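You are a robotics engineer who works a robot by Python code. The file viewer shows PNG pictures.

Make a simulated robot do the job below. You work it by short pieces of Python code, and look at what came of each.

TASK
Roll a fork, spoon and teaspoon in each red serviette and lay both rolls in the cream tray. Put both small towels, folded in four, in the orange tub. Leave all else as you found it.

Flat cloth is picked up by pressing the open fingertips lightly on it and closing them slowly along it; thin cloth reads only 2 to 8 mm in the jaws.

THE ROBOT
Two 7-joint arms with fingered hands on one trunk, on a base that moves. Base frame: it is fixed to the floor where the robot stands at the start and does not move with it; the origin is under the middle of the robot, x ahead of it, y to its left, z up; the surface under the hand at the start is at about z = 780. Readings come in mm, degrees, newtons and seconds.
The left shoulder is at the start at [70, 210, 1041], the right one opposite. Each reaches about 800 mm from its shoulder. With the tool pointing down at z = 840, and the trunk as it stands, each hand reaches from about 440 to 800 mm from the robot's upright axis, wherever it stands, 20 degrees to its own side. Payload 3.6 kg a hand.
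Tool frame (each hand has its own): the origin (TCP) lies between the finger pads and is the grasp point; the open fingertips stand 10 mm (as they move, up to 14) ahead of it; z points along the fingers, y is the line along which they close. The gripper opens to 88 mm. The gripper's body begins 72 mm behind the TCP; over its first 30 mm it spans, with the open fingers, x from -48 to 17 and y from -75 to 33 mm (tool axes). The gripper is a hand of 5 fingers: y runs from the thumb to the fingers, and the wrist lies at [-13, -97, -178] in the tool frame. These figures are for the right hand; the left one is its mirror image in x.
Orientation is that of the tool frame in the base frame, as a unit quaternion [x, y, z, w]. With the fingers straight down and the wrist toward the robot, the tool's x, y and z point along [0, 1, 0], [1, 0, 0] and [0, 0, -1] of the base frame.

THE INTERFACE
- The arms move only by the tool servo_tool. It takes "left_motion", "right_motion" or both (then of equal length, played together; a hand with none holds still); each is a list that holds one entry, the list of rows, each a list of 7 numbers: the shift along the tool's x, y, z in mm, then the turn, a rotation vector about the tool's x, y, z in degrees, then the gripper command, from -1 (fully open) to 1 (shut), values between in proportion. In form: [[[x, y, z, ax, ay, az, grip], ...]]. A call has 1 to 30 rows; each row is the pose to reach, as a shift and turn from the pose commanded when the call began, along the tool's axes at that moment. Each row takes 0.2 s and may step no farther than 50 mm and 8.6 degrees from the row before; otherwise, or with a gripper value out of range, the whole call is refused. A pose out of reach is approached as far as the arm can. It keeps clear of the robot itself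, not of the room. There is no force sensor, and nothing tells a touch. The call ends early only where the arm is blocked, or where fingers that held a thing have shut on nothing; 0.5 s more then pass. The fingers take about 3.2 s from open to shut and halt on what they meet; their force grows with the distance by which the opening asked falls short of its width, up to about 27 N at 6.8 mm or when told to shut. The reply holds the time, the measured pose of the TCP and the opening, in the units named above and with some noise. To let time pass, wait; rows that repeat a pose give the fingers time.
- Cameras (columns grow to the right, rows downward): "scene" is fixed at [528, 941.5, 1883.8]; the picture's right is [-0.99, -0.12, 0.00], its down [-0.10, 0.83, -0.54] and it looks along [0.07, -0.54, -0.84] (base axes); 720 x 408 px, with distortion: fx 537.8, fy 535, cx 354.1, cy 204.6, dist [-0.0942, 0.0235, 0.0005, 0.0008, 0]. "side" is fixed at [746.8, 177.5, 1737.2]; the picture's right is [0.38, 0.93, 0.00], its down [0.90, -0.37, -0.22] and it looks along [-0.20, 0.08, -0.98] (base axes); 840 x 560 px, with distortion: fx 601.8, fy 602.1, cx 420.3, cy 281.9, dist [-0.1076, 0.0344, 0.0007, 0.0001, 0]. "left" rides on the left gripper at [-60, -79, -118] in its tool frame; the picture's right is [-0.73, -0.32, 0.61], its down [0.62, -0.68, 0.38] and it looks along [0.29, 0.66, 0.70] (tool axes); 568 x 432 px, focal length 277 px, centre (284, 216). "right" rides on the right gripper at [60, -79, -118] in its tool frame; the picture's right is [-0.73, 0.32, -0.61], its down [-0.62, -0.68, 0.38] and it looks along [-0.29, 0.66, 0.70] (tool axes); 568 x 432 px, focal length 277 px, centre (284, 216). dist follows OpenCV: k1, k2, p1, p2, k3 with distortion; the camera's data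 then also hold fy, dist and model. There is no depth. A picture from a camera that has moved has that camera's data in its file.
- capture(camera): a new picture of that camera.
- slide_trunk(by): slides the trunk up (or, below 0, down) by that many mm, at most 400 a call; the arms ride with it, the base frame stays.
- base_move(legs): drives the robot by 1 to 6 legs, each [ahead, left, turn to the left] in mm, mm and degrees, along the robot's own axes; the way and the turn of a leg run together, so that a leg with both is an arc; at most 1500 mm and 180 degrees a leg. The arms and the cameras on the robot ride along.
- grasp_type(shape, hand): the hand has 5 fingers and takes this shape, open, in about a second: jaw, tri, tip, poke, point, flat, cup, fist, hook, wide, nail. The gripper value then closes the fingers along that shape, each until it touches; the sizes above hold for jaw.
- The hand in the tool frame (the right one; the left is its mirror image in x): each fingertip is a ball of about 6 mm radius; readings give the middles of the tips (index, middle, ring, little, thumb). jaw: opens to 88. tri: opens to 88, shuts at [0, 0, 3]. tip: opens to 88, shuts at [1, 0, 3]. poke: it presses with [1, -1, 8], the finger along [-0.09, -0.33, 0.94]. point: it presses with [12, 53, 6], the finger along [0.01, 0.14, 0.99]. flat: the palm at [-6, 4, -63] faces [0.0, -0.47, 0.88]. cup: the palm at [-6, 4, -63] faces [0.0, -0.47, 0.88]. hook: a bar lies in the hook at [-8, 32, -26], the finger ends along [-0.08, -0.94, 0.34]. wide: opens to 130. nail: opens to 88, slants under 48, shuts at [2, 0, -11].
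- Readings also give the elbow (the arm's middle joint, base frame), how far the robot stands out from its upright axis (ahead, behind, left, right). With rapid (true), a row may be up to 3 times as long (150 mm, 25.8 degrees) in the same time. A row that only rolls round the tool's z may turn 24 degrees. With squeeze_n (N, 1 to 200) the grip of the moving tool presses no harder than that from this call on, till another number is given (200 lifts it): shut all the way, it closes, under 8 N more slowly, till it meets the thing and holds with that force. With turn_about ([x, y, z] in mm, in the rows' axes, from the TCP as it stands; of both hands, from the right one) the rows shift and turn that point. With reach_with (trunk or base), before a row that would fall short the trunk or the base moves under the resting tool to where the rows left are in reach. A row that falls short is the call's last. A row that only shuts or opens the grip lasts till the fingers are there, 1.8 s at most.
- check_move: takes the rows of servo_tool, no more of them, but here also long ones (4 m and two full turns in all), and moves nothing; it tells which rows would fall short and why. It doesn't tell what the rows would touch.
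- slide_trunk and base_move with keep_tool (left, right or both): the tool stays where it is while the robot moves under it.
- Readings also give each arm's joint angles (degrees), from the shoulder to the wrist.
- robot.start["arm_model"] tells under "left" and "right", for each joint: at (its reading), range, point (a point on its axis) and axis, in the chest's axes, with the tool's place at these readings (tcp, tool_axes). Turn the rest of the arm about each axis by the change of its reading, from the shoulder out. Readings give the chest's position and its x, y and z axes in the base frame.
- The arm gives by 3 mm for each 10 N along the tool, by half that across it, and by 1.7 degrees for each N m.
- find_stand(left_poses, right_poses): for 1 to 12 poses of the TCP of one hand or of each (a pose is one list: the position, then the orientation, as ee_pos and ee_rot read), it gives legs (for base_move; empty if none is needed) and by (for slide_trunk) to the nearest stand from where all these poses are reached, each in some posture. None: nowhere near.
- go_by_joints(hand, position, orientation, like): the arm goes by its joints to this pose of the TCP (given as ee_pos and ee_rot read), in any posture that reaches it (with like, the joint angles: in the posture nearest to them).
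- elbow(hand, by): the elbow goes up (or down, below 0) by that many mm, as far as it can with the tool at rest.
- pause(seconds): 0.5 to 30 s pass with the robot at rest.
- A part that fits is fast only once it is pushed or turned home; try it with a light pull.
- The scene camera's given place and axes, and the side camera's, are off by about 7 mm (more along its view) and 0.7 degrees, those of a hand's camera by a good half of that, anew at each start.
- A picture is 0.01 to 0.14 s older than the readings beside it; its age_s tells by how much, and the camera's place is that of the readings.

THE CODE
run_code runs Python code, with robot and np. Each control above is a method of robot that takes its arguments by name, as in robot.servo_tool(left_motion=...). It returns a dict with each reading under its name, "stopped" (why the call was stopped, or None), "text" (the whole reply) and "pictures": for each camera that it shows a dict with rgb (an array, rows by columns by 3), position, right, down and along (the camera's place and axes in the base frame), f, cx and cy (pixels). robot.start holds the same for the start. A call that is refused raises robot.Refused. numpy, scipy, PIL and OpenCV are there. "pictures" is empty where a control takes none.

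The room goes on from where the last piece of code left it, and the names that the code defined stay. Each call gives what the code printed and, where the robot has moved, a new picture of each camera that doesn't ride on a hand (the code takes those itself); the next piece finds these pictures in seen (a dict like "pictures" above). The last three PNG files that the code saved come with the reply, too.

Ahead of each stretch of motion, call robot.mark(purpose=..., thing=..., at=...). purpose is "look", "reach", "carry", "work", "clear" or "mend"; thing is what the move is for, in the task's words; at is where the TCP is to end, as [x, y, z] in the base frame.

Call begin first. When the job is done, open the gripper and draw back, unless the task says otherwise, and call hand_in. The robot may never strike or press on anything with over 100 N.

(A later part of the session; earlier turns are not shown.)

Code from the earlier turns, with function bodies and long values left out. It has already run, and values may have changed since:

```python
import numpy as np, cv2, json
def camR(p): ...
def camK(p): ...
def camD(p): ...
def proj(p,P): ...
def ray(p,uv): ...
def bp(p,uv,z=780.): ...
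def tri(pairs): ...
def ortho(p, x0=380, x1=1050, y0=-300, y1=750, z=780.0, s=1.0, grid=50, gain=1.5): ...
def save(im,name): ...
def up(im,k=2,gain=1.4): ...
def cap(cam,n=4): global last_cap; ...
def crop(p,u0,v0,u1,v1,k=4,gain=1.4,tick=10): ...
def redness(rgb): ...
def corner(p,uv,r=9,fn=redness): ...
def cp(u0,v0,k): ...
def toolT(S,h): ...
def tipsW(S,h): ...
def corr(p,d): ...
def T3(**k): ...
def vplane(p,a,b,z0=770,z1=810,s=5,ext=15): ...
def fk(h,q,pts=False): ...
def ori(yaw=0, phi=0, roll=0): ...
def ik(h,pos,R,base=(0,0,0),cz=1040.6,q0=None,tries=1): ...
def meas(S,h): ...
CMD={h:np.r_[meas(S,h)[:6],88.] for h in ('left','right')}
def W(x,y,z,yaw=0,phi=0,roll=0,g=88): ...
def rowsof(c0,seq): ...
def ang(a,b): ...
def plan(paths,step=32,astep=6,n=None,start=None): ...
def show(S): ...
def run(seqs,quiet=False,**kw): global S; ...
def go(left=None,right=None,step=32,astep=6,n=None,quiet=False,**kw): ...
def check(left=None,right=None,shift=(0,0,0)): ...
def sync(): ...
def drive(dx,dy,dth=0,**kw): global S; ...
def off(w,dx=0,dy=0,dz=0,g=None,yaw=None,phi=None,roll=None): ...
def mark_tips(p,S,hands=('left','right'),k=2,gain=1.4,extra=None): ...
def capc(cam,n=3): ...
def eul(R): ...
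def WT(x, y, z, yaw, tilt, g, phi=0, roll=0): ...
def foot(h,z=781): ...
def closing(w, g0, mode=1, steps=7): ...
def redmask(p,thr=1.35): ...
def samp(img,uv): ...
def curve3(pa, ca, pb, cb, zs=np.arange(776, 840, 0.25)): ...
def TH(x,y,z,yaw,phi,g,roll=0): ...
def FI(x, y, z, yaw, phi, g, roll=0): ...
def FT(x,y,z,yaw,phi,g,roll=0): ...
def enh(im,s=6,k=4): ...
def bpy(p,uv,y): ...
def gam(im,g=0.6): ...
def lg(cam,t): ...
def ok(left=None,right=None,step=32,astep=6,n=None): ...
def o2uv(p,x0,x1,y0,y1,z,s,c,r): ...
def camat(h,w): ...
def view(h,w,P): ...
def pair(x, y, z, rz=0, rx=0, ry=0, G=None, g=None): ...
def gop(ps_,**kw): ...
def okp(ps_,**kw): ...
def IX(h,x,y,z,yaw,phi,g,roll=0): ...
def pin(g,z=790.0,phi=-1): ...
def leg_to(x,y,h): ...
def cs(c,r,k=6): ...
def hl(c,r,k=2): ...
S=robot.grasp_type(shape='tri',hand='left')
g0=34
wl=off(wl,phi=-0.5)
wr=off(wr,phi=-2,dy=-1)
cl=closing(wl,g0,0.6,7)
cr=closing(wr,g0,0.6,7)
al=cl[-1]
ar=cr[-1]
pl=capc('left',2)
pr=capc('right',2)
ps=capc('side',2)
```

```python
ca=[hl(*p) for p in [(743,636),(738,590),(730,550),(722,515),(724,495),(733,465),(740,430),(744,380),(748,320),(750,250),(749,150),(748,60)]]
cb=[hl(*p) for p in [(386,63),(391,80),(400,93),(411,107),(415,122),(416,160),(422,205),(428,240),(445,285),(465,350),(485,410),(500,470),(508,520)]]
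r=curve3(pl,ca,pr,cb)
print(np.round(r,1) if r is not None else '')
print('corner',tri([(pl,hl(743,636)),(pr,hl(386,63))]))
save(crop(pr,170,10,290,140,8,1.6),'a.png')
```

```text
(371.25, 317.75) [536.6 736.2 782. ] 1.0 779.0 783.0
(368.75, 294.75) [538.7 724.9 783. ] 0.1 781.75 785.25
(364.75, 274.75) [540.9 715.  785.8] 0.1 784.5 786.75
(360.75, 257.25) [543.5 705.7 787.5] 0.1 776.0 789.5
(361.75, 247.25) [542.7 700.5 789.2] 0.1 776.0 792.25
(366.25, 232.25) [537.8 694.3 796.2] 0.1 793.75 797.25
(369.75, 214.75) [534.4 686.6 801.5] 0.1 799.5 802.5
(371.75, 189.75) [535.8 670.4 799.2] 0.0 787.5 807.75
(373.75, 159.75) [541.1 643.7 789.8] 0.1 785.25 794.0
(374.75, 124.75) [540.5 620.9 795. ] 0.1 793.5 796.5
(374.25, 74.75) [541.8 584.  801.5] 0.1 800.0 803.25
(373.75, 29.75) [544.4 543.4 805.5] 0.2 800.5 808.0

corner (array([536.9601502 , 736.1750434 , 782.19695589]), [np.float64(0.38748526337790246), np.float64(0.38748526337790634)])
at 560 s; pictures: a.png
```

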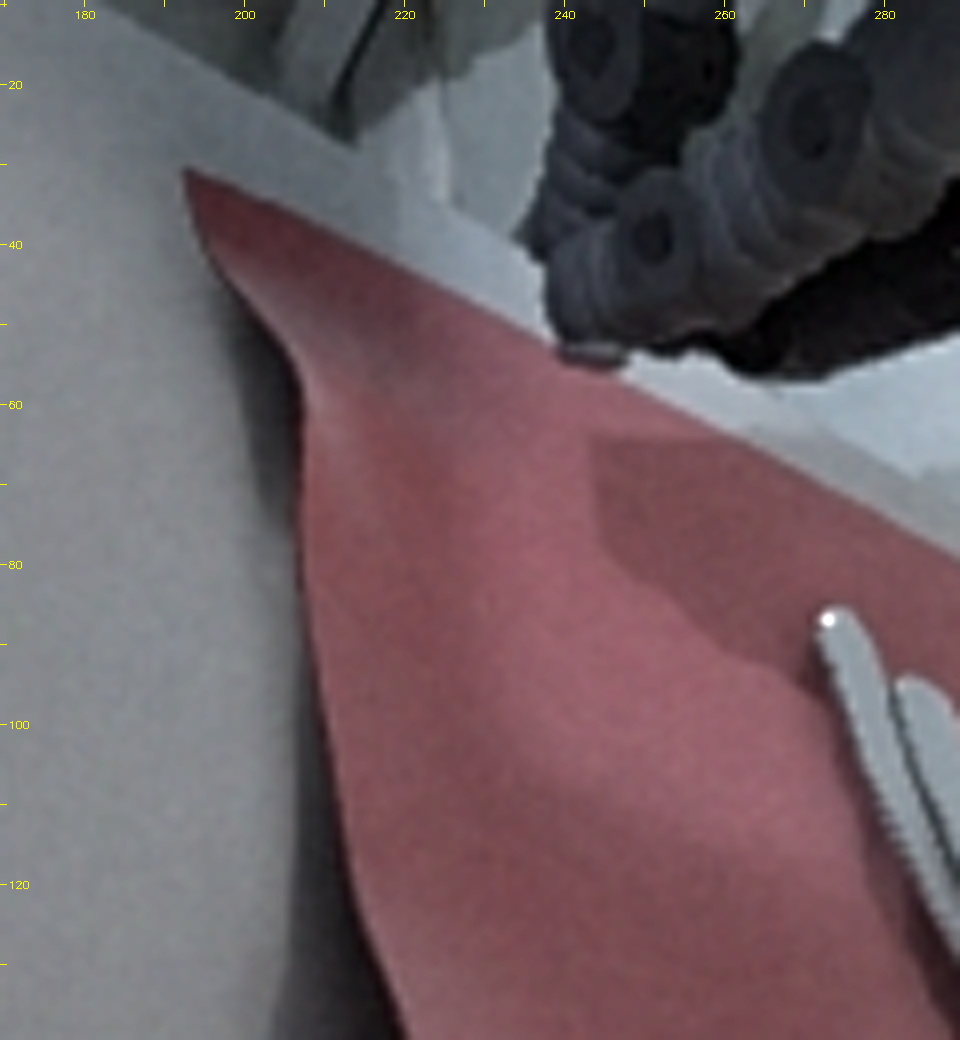

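```python
robot.mark(purpose='mend',thing='left corner of the second serviette',at=[553,701,790])
yw=-25
p1=[TH(536,712,808,-40,-8,22),TH(528,709,795,yw,-14,26),TH(530,708.5,786.2,yw,-14,26)]
p2=[TH(546,701.5,786.0,yw,-14,26)]
if ok(left=p1+p2):
    go(left=p1,step=9,astep=5,quiet=True)
    print(tipsW(S,'left').round(1)[[0,1,4]]); pl0=capc('left',1)
    go(left=p2,step=4)
    print(tipsW(S,'left').round(1)[[0,1,4]])
pl=capc('left',1); pr=capc('right',2)
save(crop(pr,160,10,290,140,7,1.6),'a.png'); save(crop(pl,240,170,420,350,5,1.6),'b.png')
```

```text
left hand would fall short: row 5, 6, 7 (row 5: joint 4 at its end (1 is at the shoulder); short by 3.0 mm and 5.0 degrees; another posture of the arm reaches the last pose; with reach_with the robot looks for a place from which the rows are in reach)
at 560 s; pictures: scene, side, a.png, b.png
```

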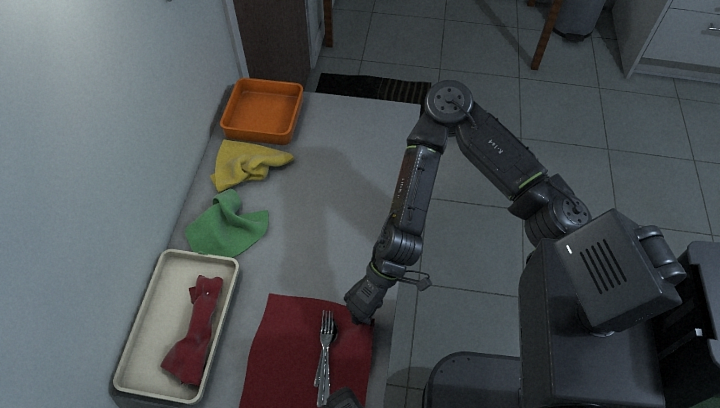

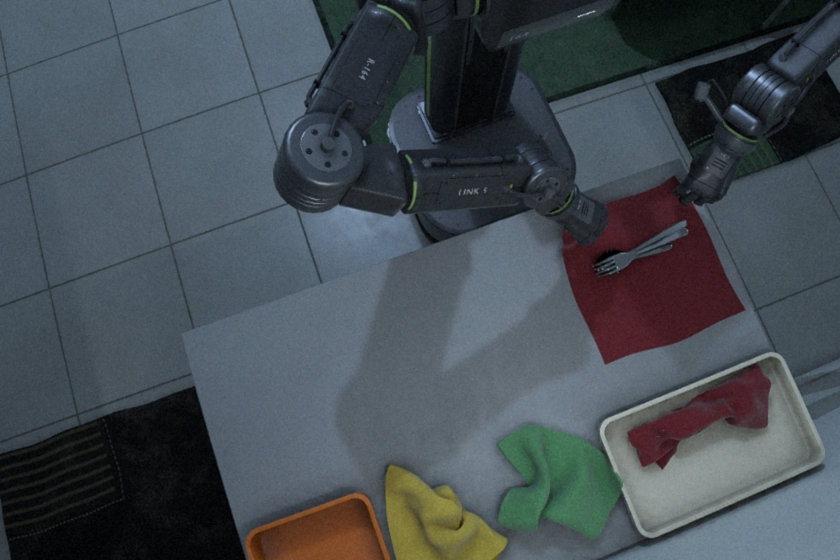

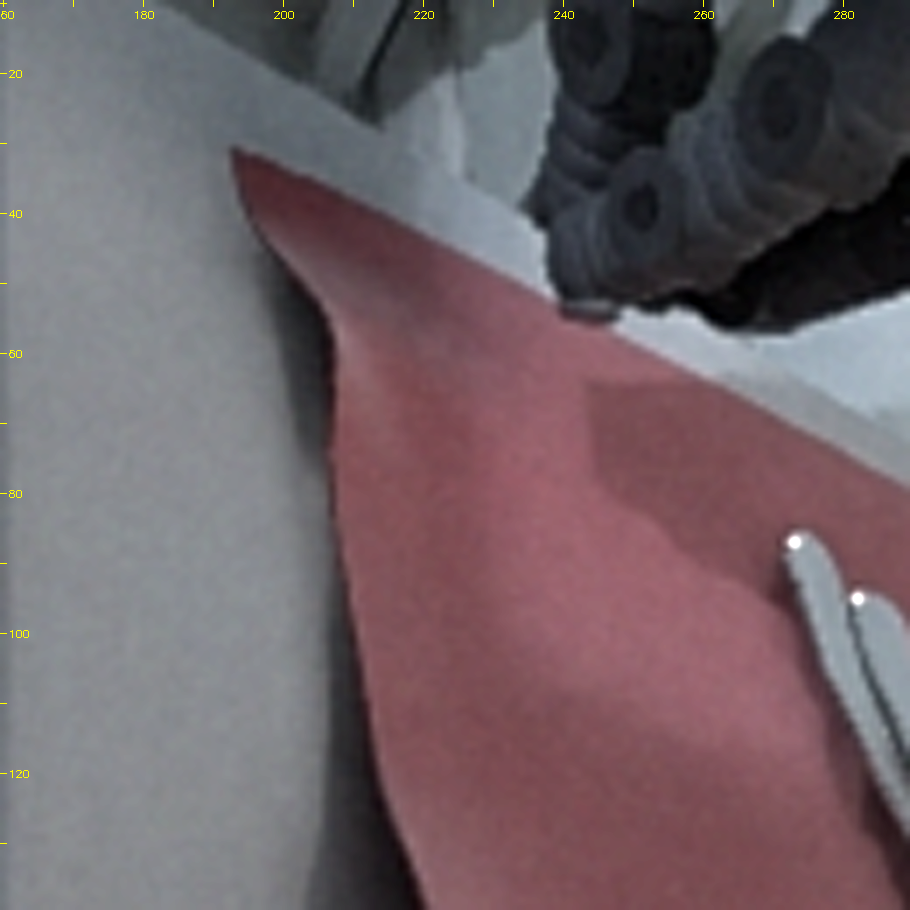

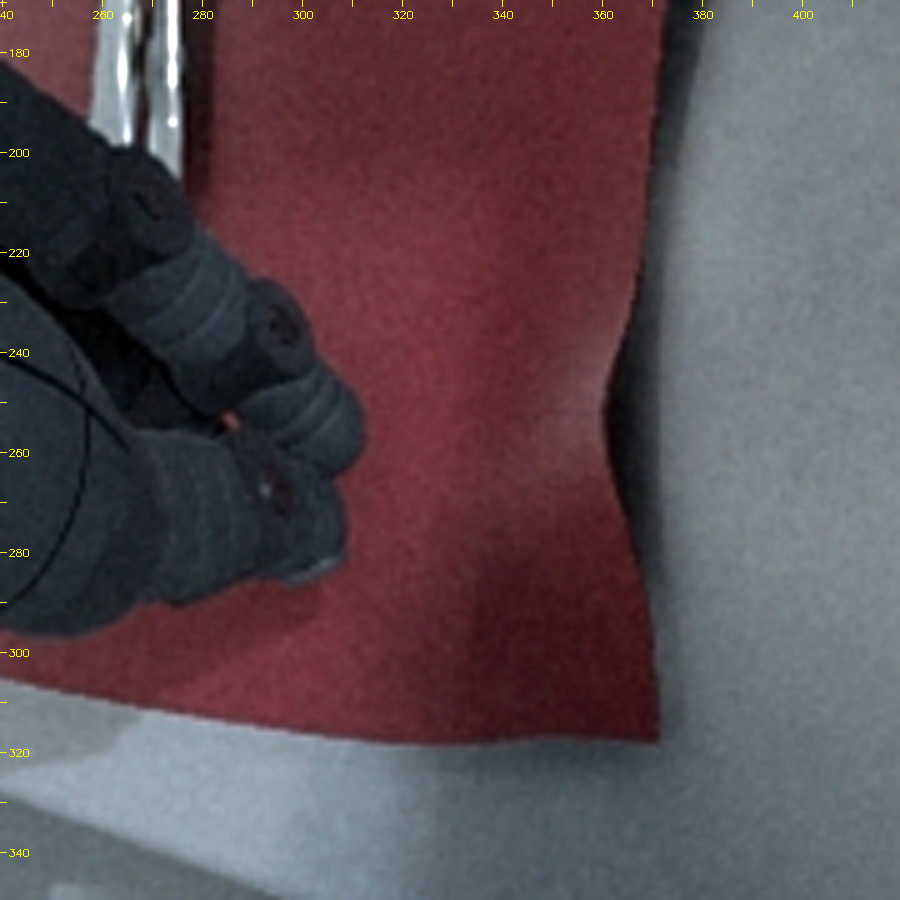

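```python
for yw,ph,ro in [(-40,-14,0),(-50,-14,0),(-35,-10,0),(-30,-14,-10),(-40,-16,-8)]:
    p1=[TH(536,712,808,-45,-8,22),TH(528,711,795,yw,ph,26,ro),TH(531,710,786.2,yw,ph,26,ro),TH(546,701.5,786.0,yw,ph,26,ro)]
    print(yw,ph,ro,ok(left=p1))
pl=capc('left',2); ps=capc('side',2)
save(ortho(ps,480,830,440,790,790,3,50,1.3),'a.png');save(up(pl['rgb'],2,1.5),'b.png')
```

```text
-40 -14 0 True
-50 -14 0 True
-35 -10 0 True
-30 -14 -10 True
-40 -16 -8 True
at 563 s; pictures: scene, side, a.png, b.png
```

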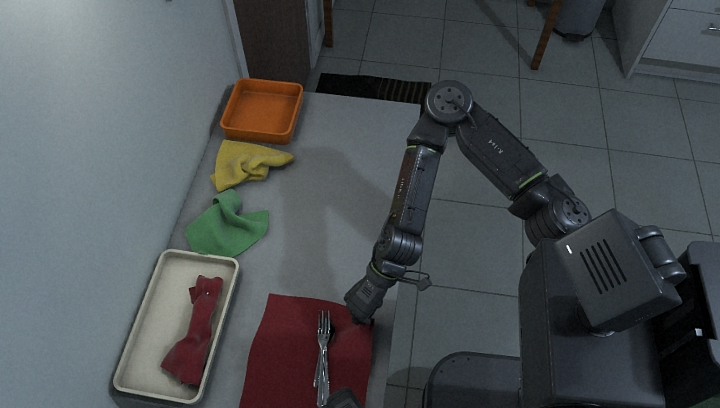

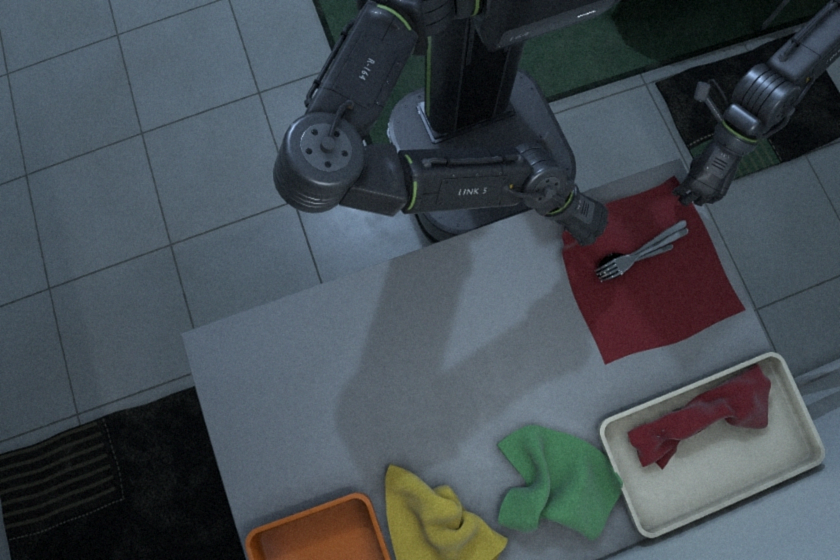

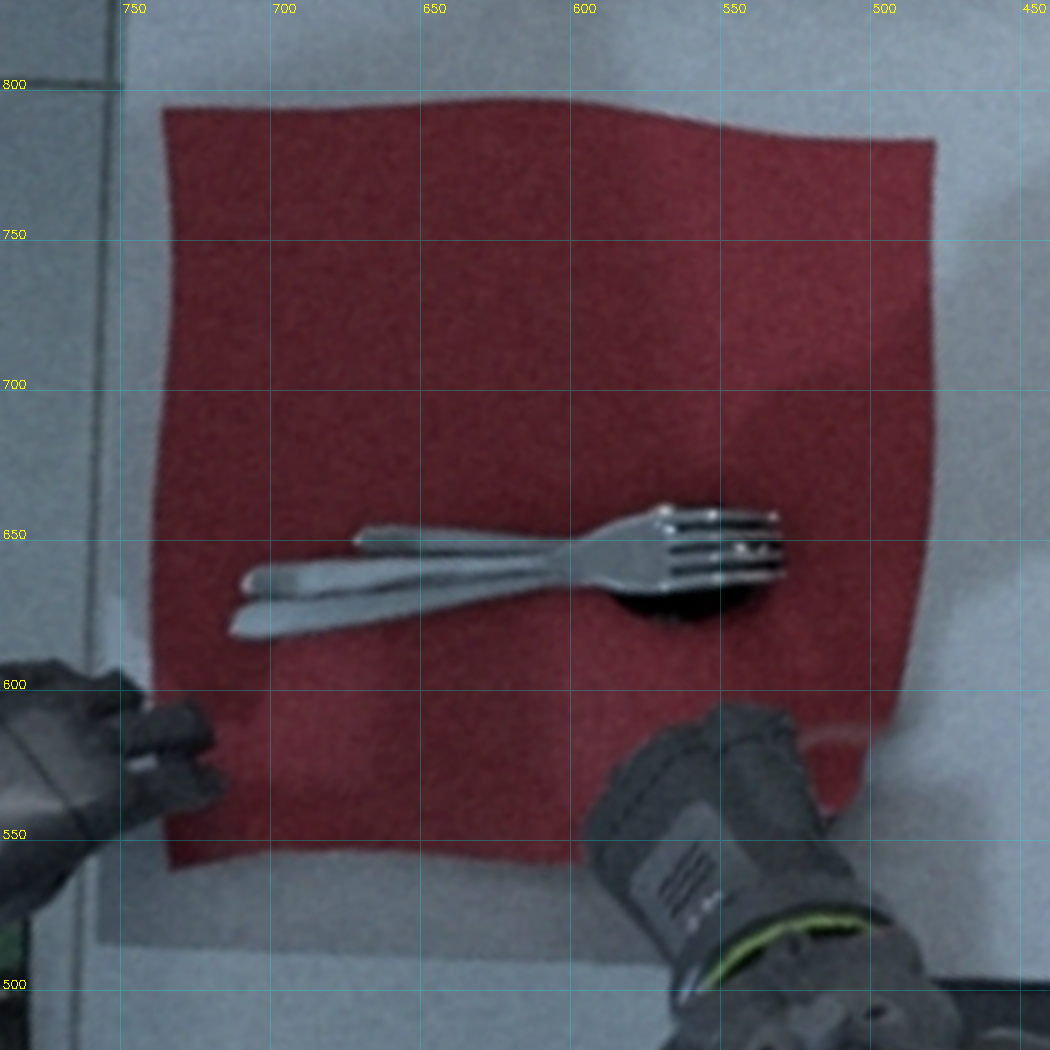

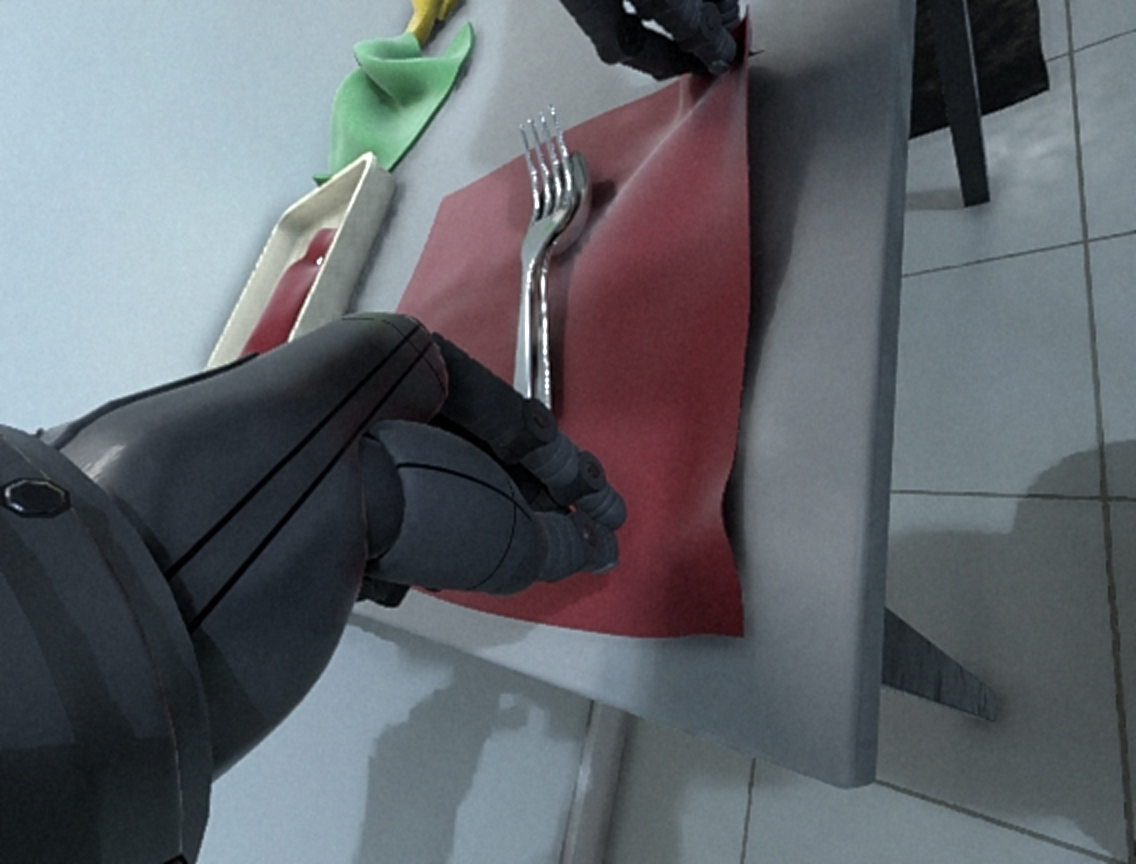

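```python
yw=-38;ro=-3
p1=[TH(536,710,808,-45,-8,22),TH(529,706,795,yw,-14,26,ro),TH(531,705,786.2,yw,-14,26,ro)]
p2=[TH(547,702,786.0,yw,-14,26,ro)]
go(left=p1,step=9,astep=5,quiet=True)
print(tipsW(S,'left').round(1)[[0,1,4]])
go(left=p2,step=4)
print(tipsW(S,'left').round(1)[[0,1,4]])
pl=capc('left',1); pr=capc('right',1)
save(crop(pr,160,10,290,140,7,1.6),'a.png'); save(crop(pl,240,170,420,350,5,1.6),'b.png')
```

```text
[[556.3 677.1 796.9]
 [564.3 687.9 797.3]
 [530.3 704.4 787.5]]
 left: [560.7, 690.5, 794.9, -37.9, -14.2, -3.2, 26.2] err [-0.8, -0.6, 1.8, 0.1, -0.2, -0.2] j [87, 61, -110, 140, 25, -44, 70]
 right: [561.2, 527.7, 809.6, 52.1, -1.9, 0.1, 0.0] err [-0.2, -0.2, -0.1, 0.0, 0.0, 0.0] j [109, 48, -122, 132, 58, -37, 48]
 t 568.9 base [141.6, 605.3, -0.2] chest z 1036.9 stopped: None
[[571.9 673.6 796.7]
 [579.9 684.3 797.1]
 [545.3 702.  788.1]]
at 569 s; pictures: scene, side, a.png, b.png
```

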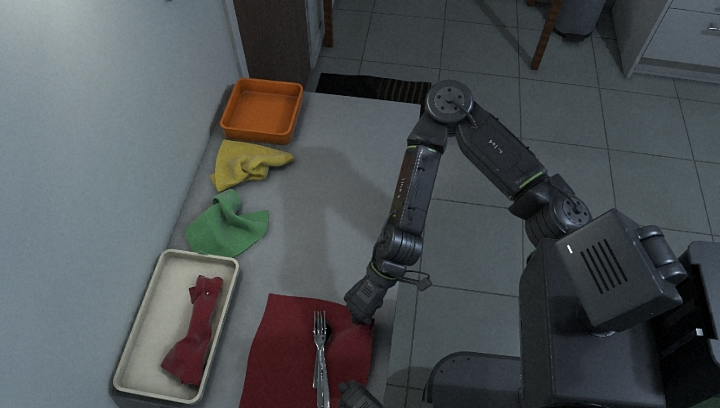

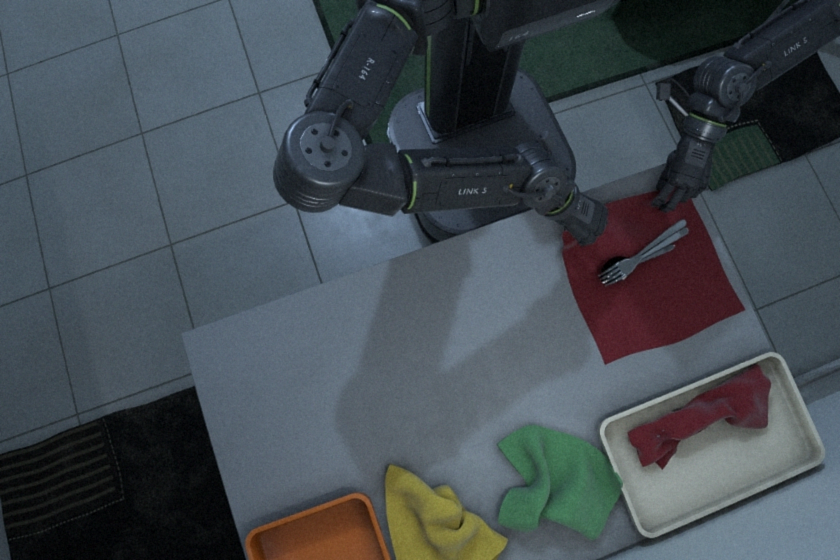

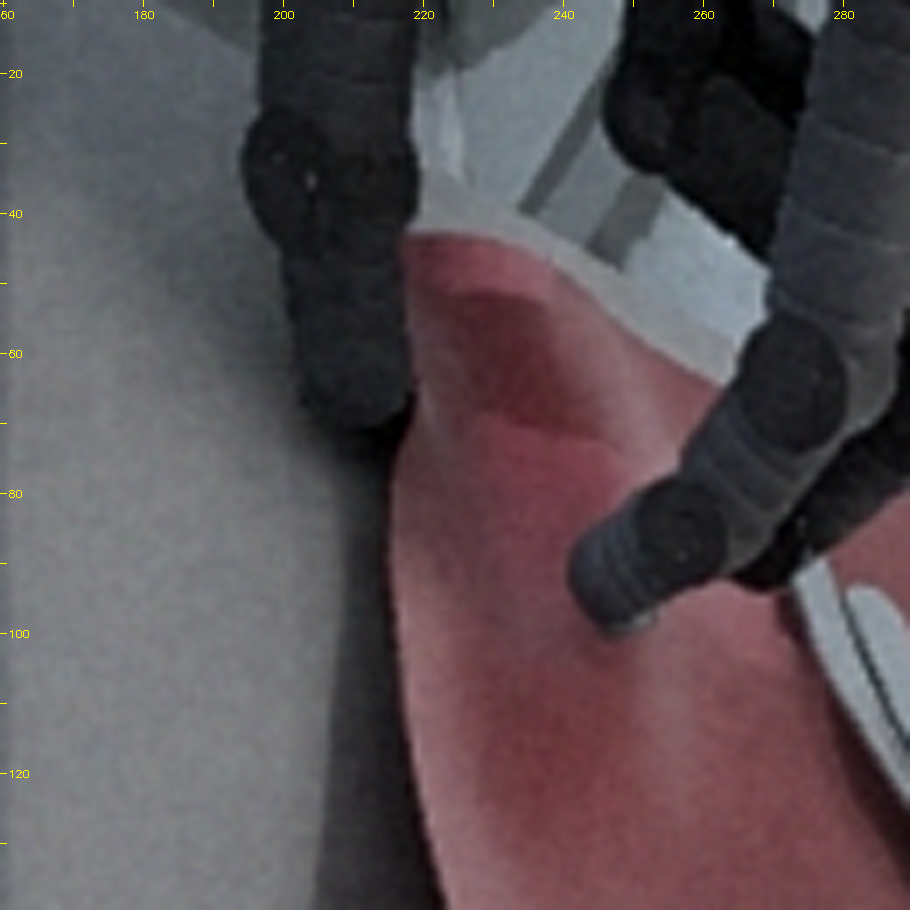

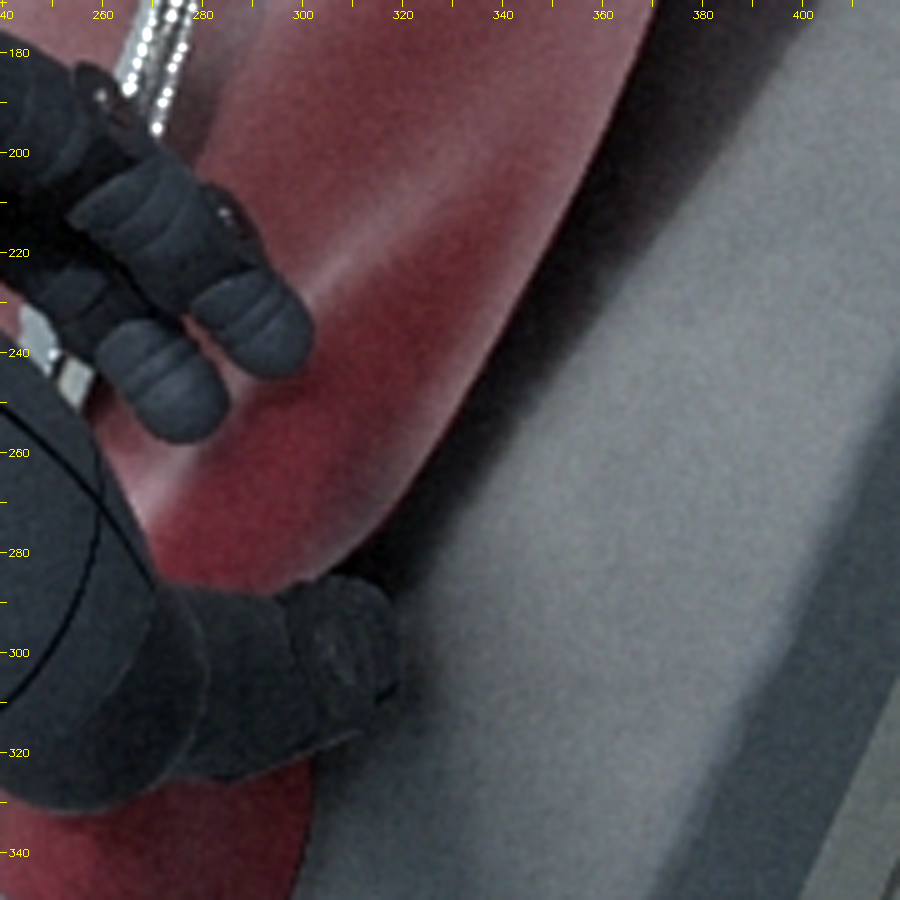

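```python
seq=[TH(547,702,786.0,yw,ph,g,ro) for ph,g in [(-8,26),(-4,24),(-3,19),(-4,14),(-5,9),(-6,4),(-7,0)]]
run({'left':np.array(seq+[seq[-1]]*6)},squeeze_n=7)
print(tipsW(S,'left').round(1)[[0,1,4]])
al=seq[-1]
go(left=[off(al,dx=3,dz=7,dy=-1),off(al,dx=12,dz=20,dy=-2)],step=6,squeeze_n=7)
pl=capc('left',1); pr=capc('right',1); ps=capc('side',1)
save(ortho(ps,480,830,440,790,790,3,50,1.3),'a.png');save(up(pl['rgb'],2,1.5),'b.png'); save(up(pr['rgb'],2,1.5),'c.png')
```

```text
left: [552.2, 697.8, 791.7, -38.0, -7.1, -3.1, 0.0] err [0.4, -0.7, 2.5, 0.0, -0.1, -0.1] j [94, 60, -114, 139, 36, -45, 65]
 right: [561.2, 527.8, 809.6, 52.0, -2.0, 0.1, 0.0] err [-0.2, -0.1, -0.1, -0.0, -0.1, 0.0] j [109, 48, -122, 132, 57, -37, 48]
 t 572.2 base [141.6, 605.3, -0.2] chest z 1038.3 stopped: None
[[548.2 690.9 788.6]
 [557.3 705.1 787.3]
 [548.3 699.3 787.7]]
 left: [564.2, 696.5, 809.7, -38.0, -6.8, -3.1, 0.0] err [0.4, 0.0, 0.5, 0.0, 0.2, -0.1] j [97, 59, -113, 137, 43, -45, 62]
 right: [561.4, 527.8, 809.6, 52.1, -1.9, 0.1, 0.0] err [0.0, -0.1, -0.1, 0.0, 0.0, 0.0] j [109, 48, -122, 132, 57, -37, 48]
 t 573.8 base [141.6, 605.3, -0.2] chest z 1038.2 stopped: None
at 574 s; pictures: scene, side, a.png, b.png, c.png
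```

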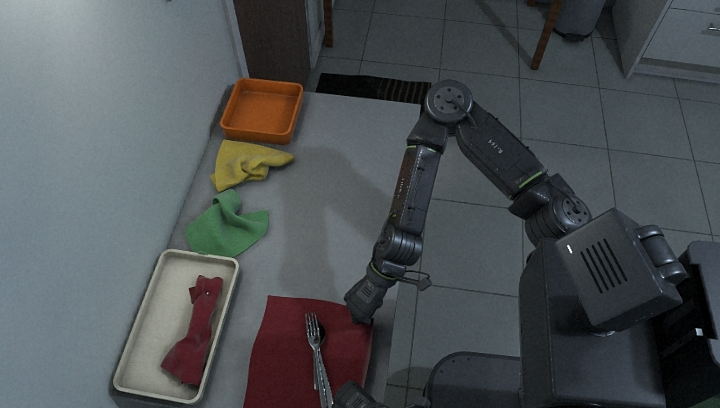

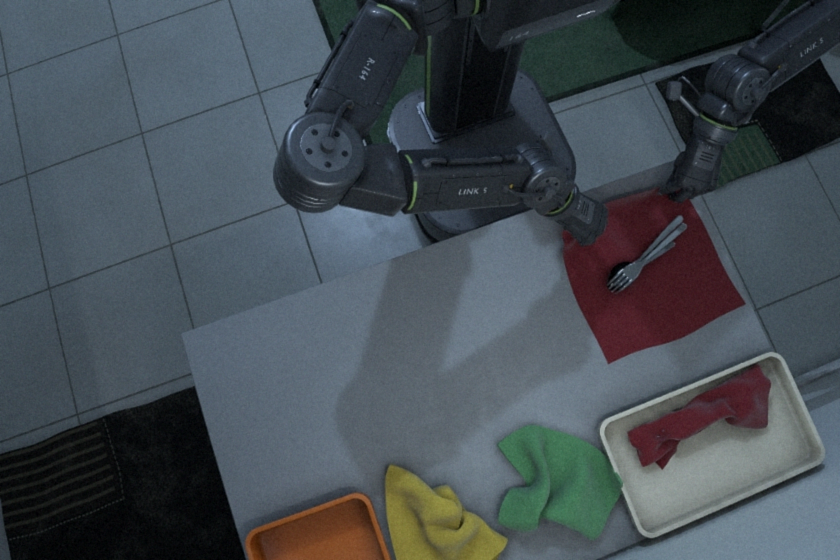

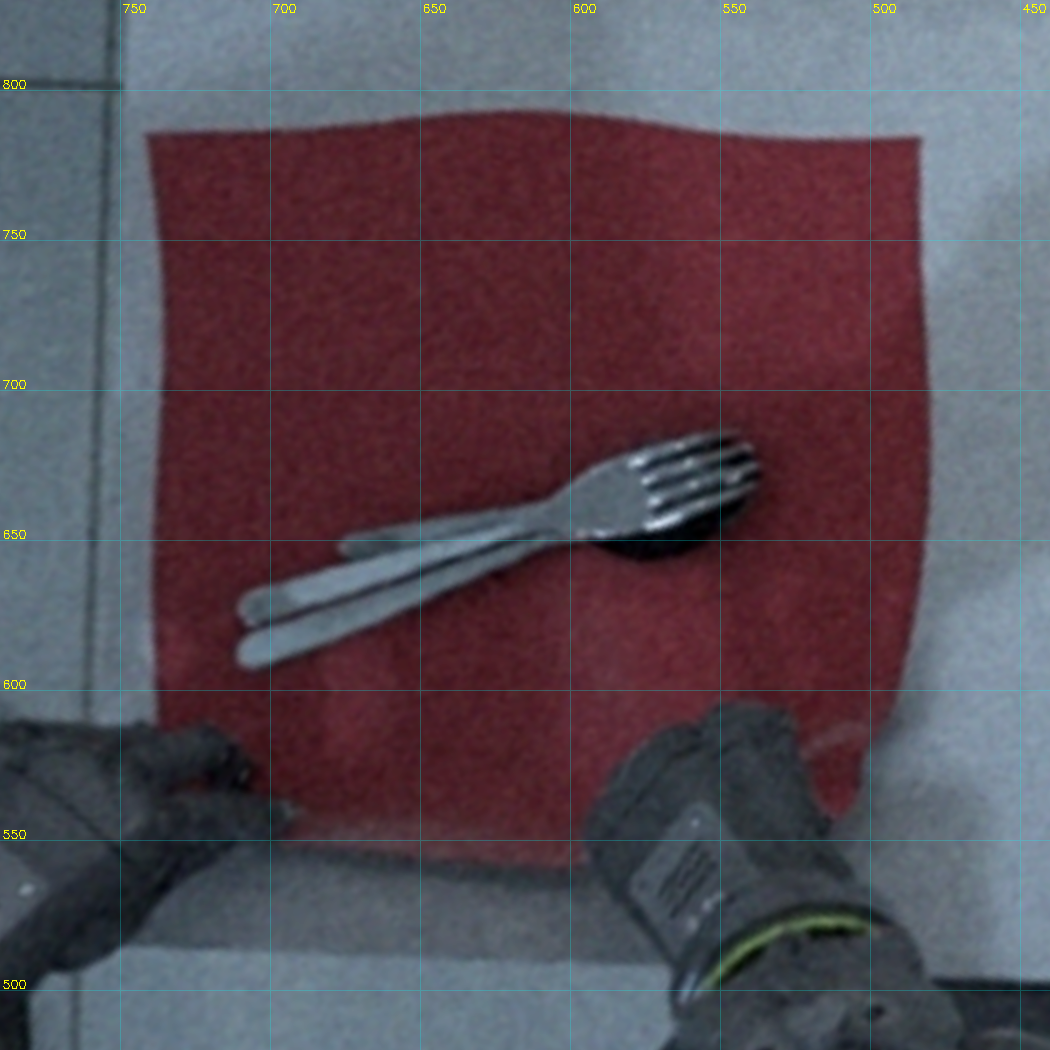

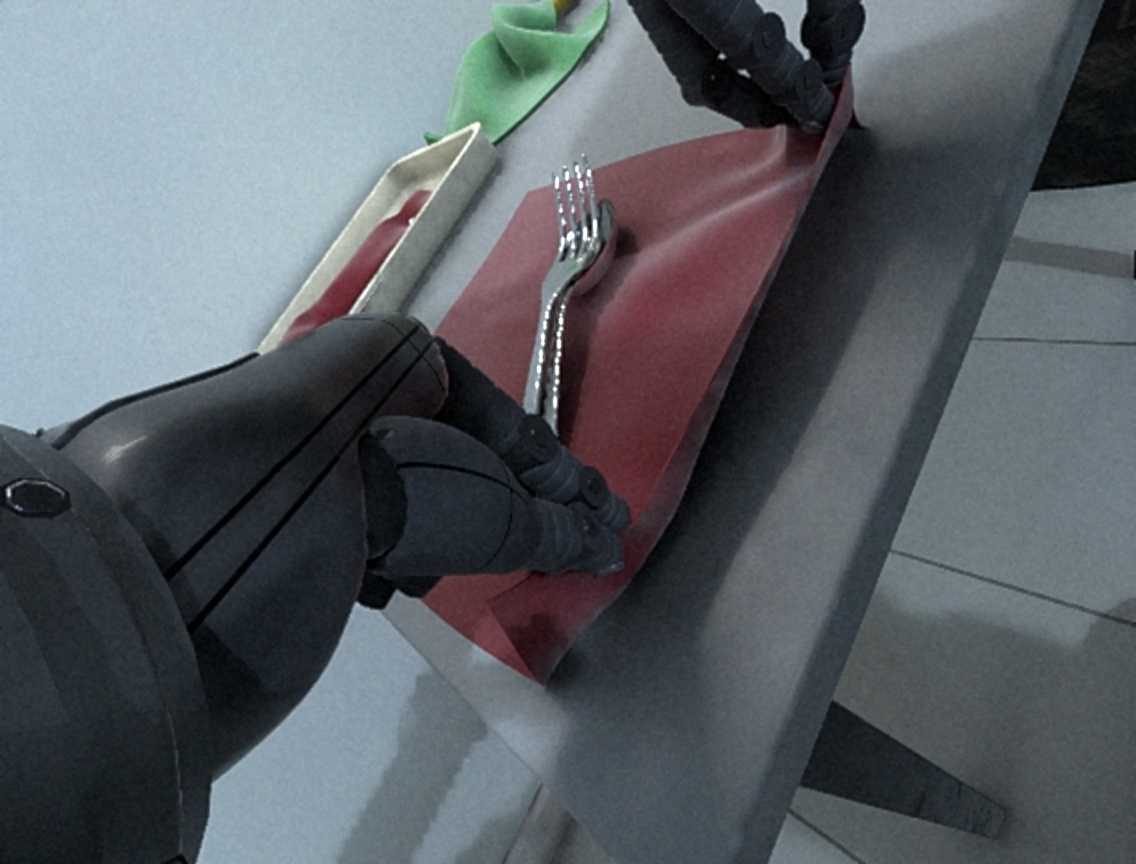

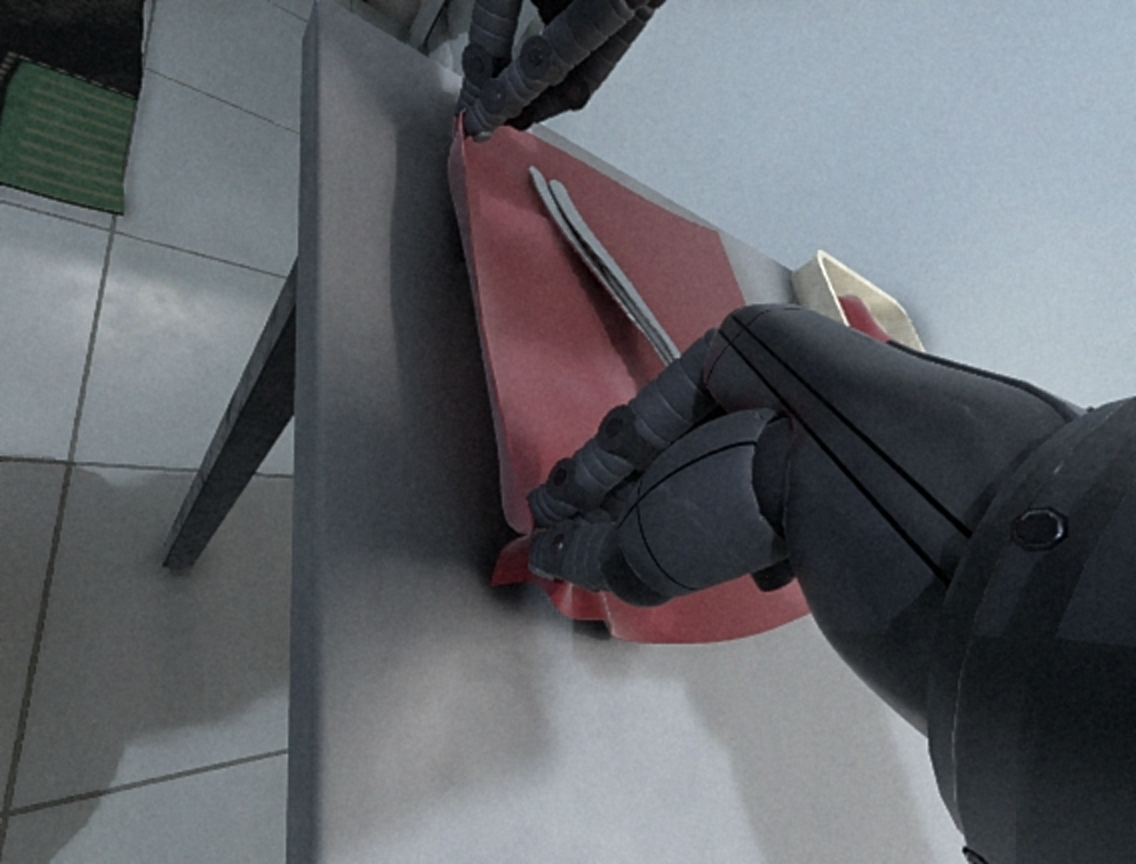

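```python
robot.mark(purpose='work',thing='near flap of the second serviette over the cutlery',at=[706,536,816])
L=[W(600,695,821,-40,-7,-3,0),W(635,695,822,-45,-7,-3,0),W(660,696,810,-48,-7,-3,0),W(670,697,799,-50,-7,-3,0)]
Rr=[W(602,530,826,54,-2,0,0),W(650,533,838,58,-2,0,0),W(692,536,836,62,-2,0,0),W(708,538,816,64,-2,0,0)]
if ok(left=L,right=Rr,step=11):
    go(left=L,right=Rr,step=11,squeeze_n=7)
pl=capc('left',1); pr=capc('right',1); ps=capc('side',1)
save(ortho(ps,480,830,440,790,790,3,50,1.3),'a.png');save(up(pl['rgb'],2,1.5),'b.png'); save(up(pr['rgb'],2,1.5),'c.png')
```

```text
left: [670.7, 697.3, 799.1, -50.1, -7.1, -3.0, 0.0] err [0.7, 0.3, 0.1, -0.1, -0.1, 0.0] j [103, 48, -121, 109, 82, -24, 18]
 right: [707.9, 537.9, 815.6, 63.8, -2.3, -0.2, 0.0] err [-0.1, -0.1, -0.4, -0.2, -0.3, -0.2] j [101, 35, -114, 92, 110, -34, -18]
 t 577.5 base [141.6, 605.3, -0.2] chest z 1036.8 stopped: None
at 578 s; pictures: scene, side, a.png, b.png, c.png
```

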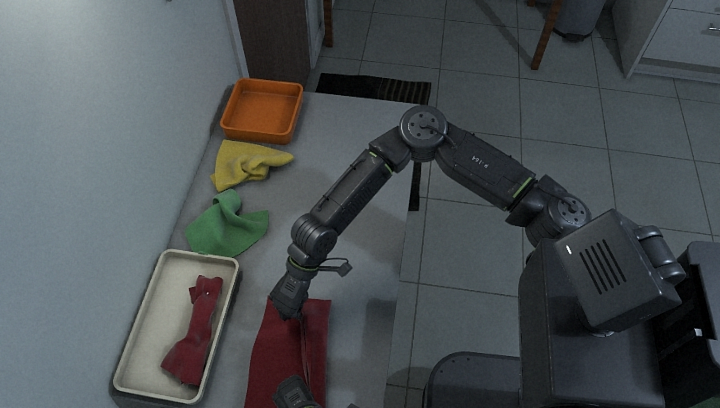

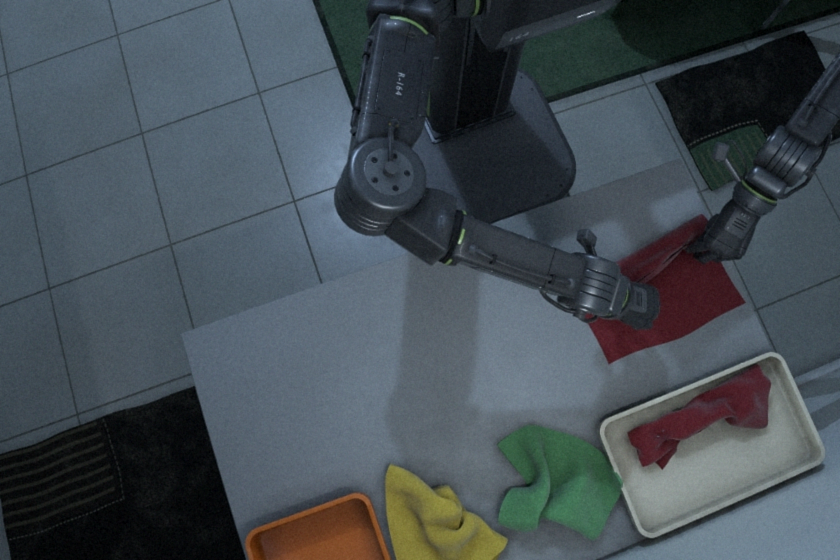

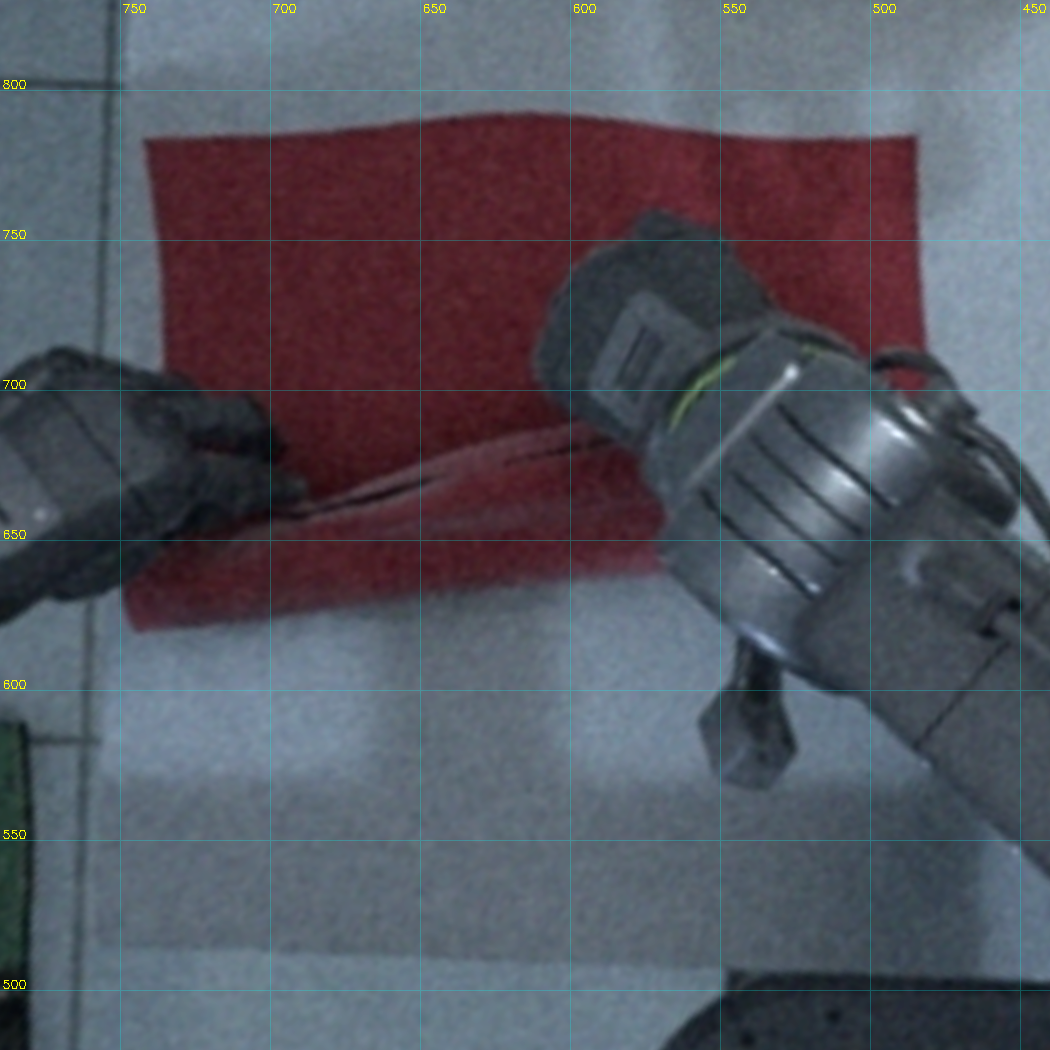

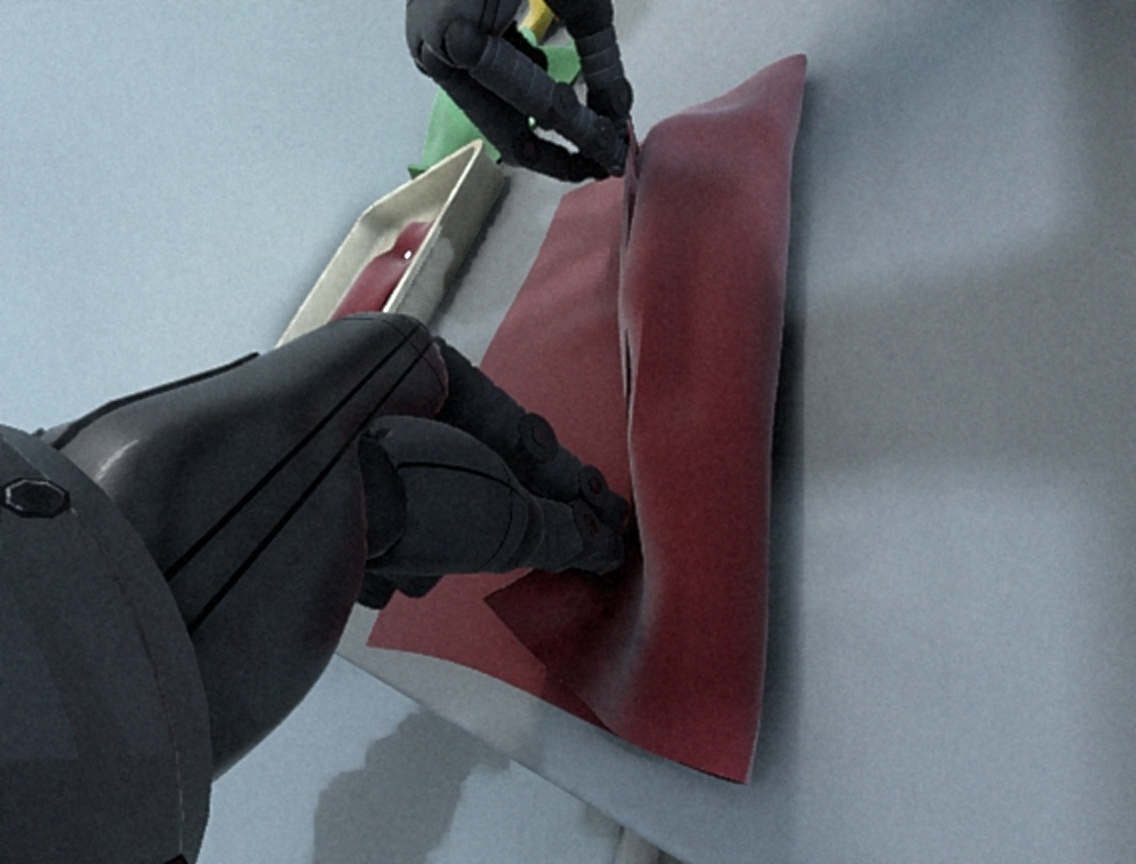

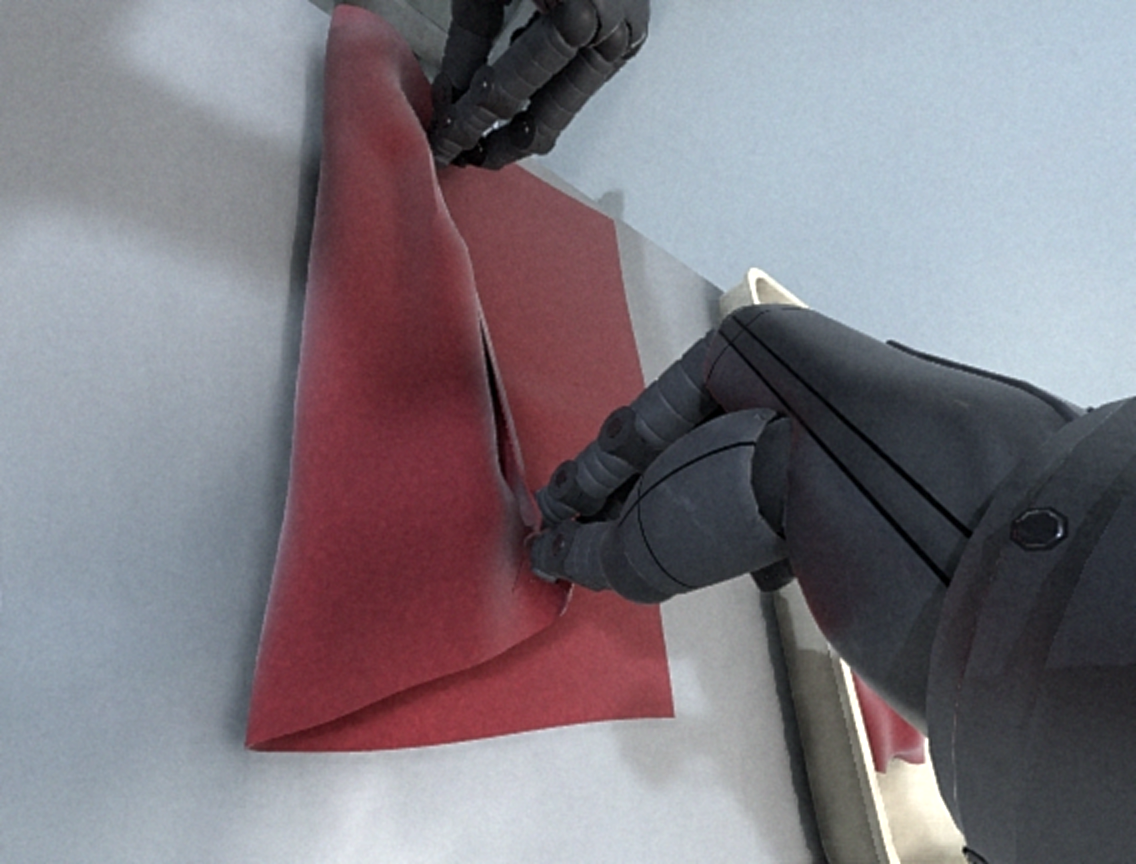

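```python
robot.mark(purpose='clear',thing='near flap',at=[745,520,850])
def thumb_at(w):
    return w[:3]+ori(*w[3:6])@np.array([0,-(w[6]/2+6.3),2.5])
tl=thumb_at(CMD['left']); tr=thumb_at(CMD['right'])
L=[TH(*tl,-50,-7,10,-3),TH(*tl,-50,-7,20,-3),TH(*(tl+[5,0,0]),-50,-7,28,-3),TH(*(tl+[13,0,1]),-50,-7,32,-3),TH(*(tl+[22,2,6]),-50,-7,34,-3),TH(*(tl+[30,6,20]),-50,-7,34,-3),TH(*(tl+[40,12,42]),-52,-5,34,0)]
Rr=[TH(*tr,64,-2,10),TH(*(tr+[0,0,-3]),64,-2,20),TH(*(tr+[5,0,-7]),64,-2,28),TH(*(tr+[13,-1,-9]),64,-2,32),TH(*(tr+[22,-3,-6]),64,-2,34),TH(*(tr+[28,-10,6]),64,-2,34),TH(*(tr+[34,-22,26]),64,-2,34)]
run({'left':np.array(L),'right':np.array(Rr)})
pl=capc('left',2); pr=capc('right',2); ps=capc('side',1)
save(ortho(ps,480,830,440,790,790,3,50,1.3),'a.png');save(up(pl['rgb'],2,1.5),'b.png'); save(up(pr['rgb'],2,1.5),'c.png')
```

```text
left: [719.8, 694.3, 842.4, -52.2, -5.1, -0.3, 33.8] err [-0.4, -1.0, 0.1, -0.2, -0.1, -0.3] j [104, 42, -113, 97, 99, -33, -1]
 right: [749.0, 531.1, 842.7, 63.9, -2.3, 0.1, 31.6] err [-0.4, -0.2, 0.1, -0.1, -0.3, 0.1] j [99, 32, -108, 80, 117, -42, -28]
 t 579.5 base [141.5, 605.3, -0.2] chest z 1036.6 stopped: None
at 579 s; pictures: scene, side, a.png, b.png, c.png
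```

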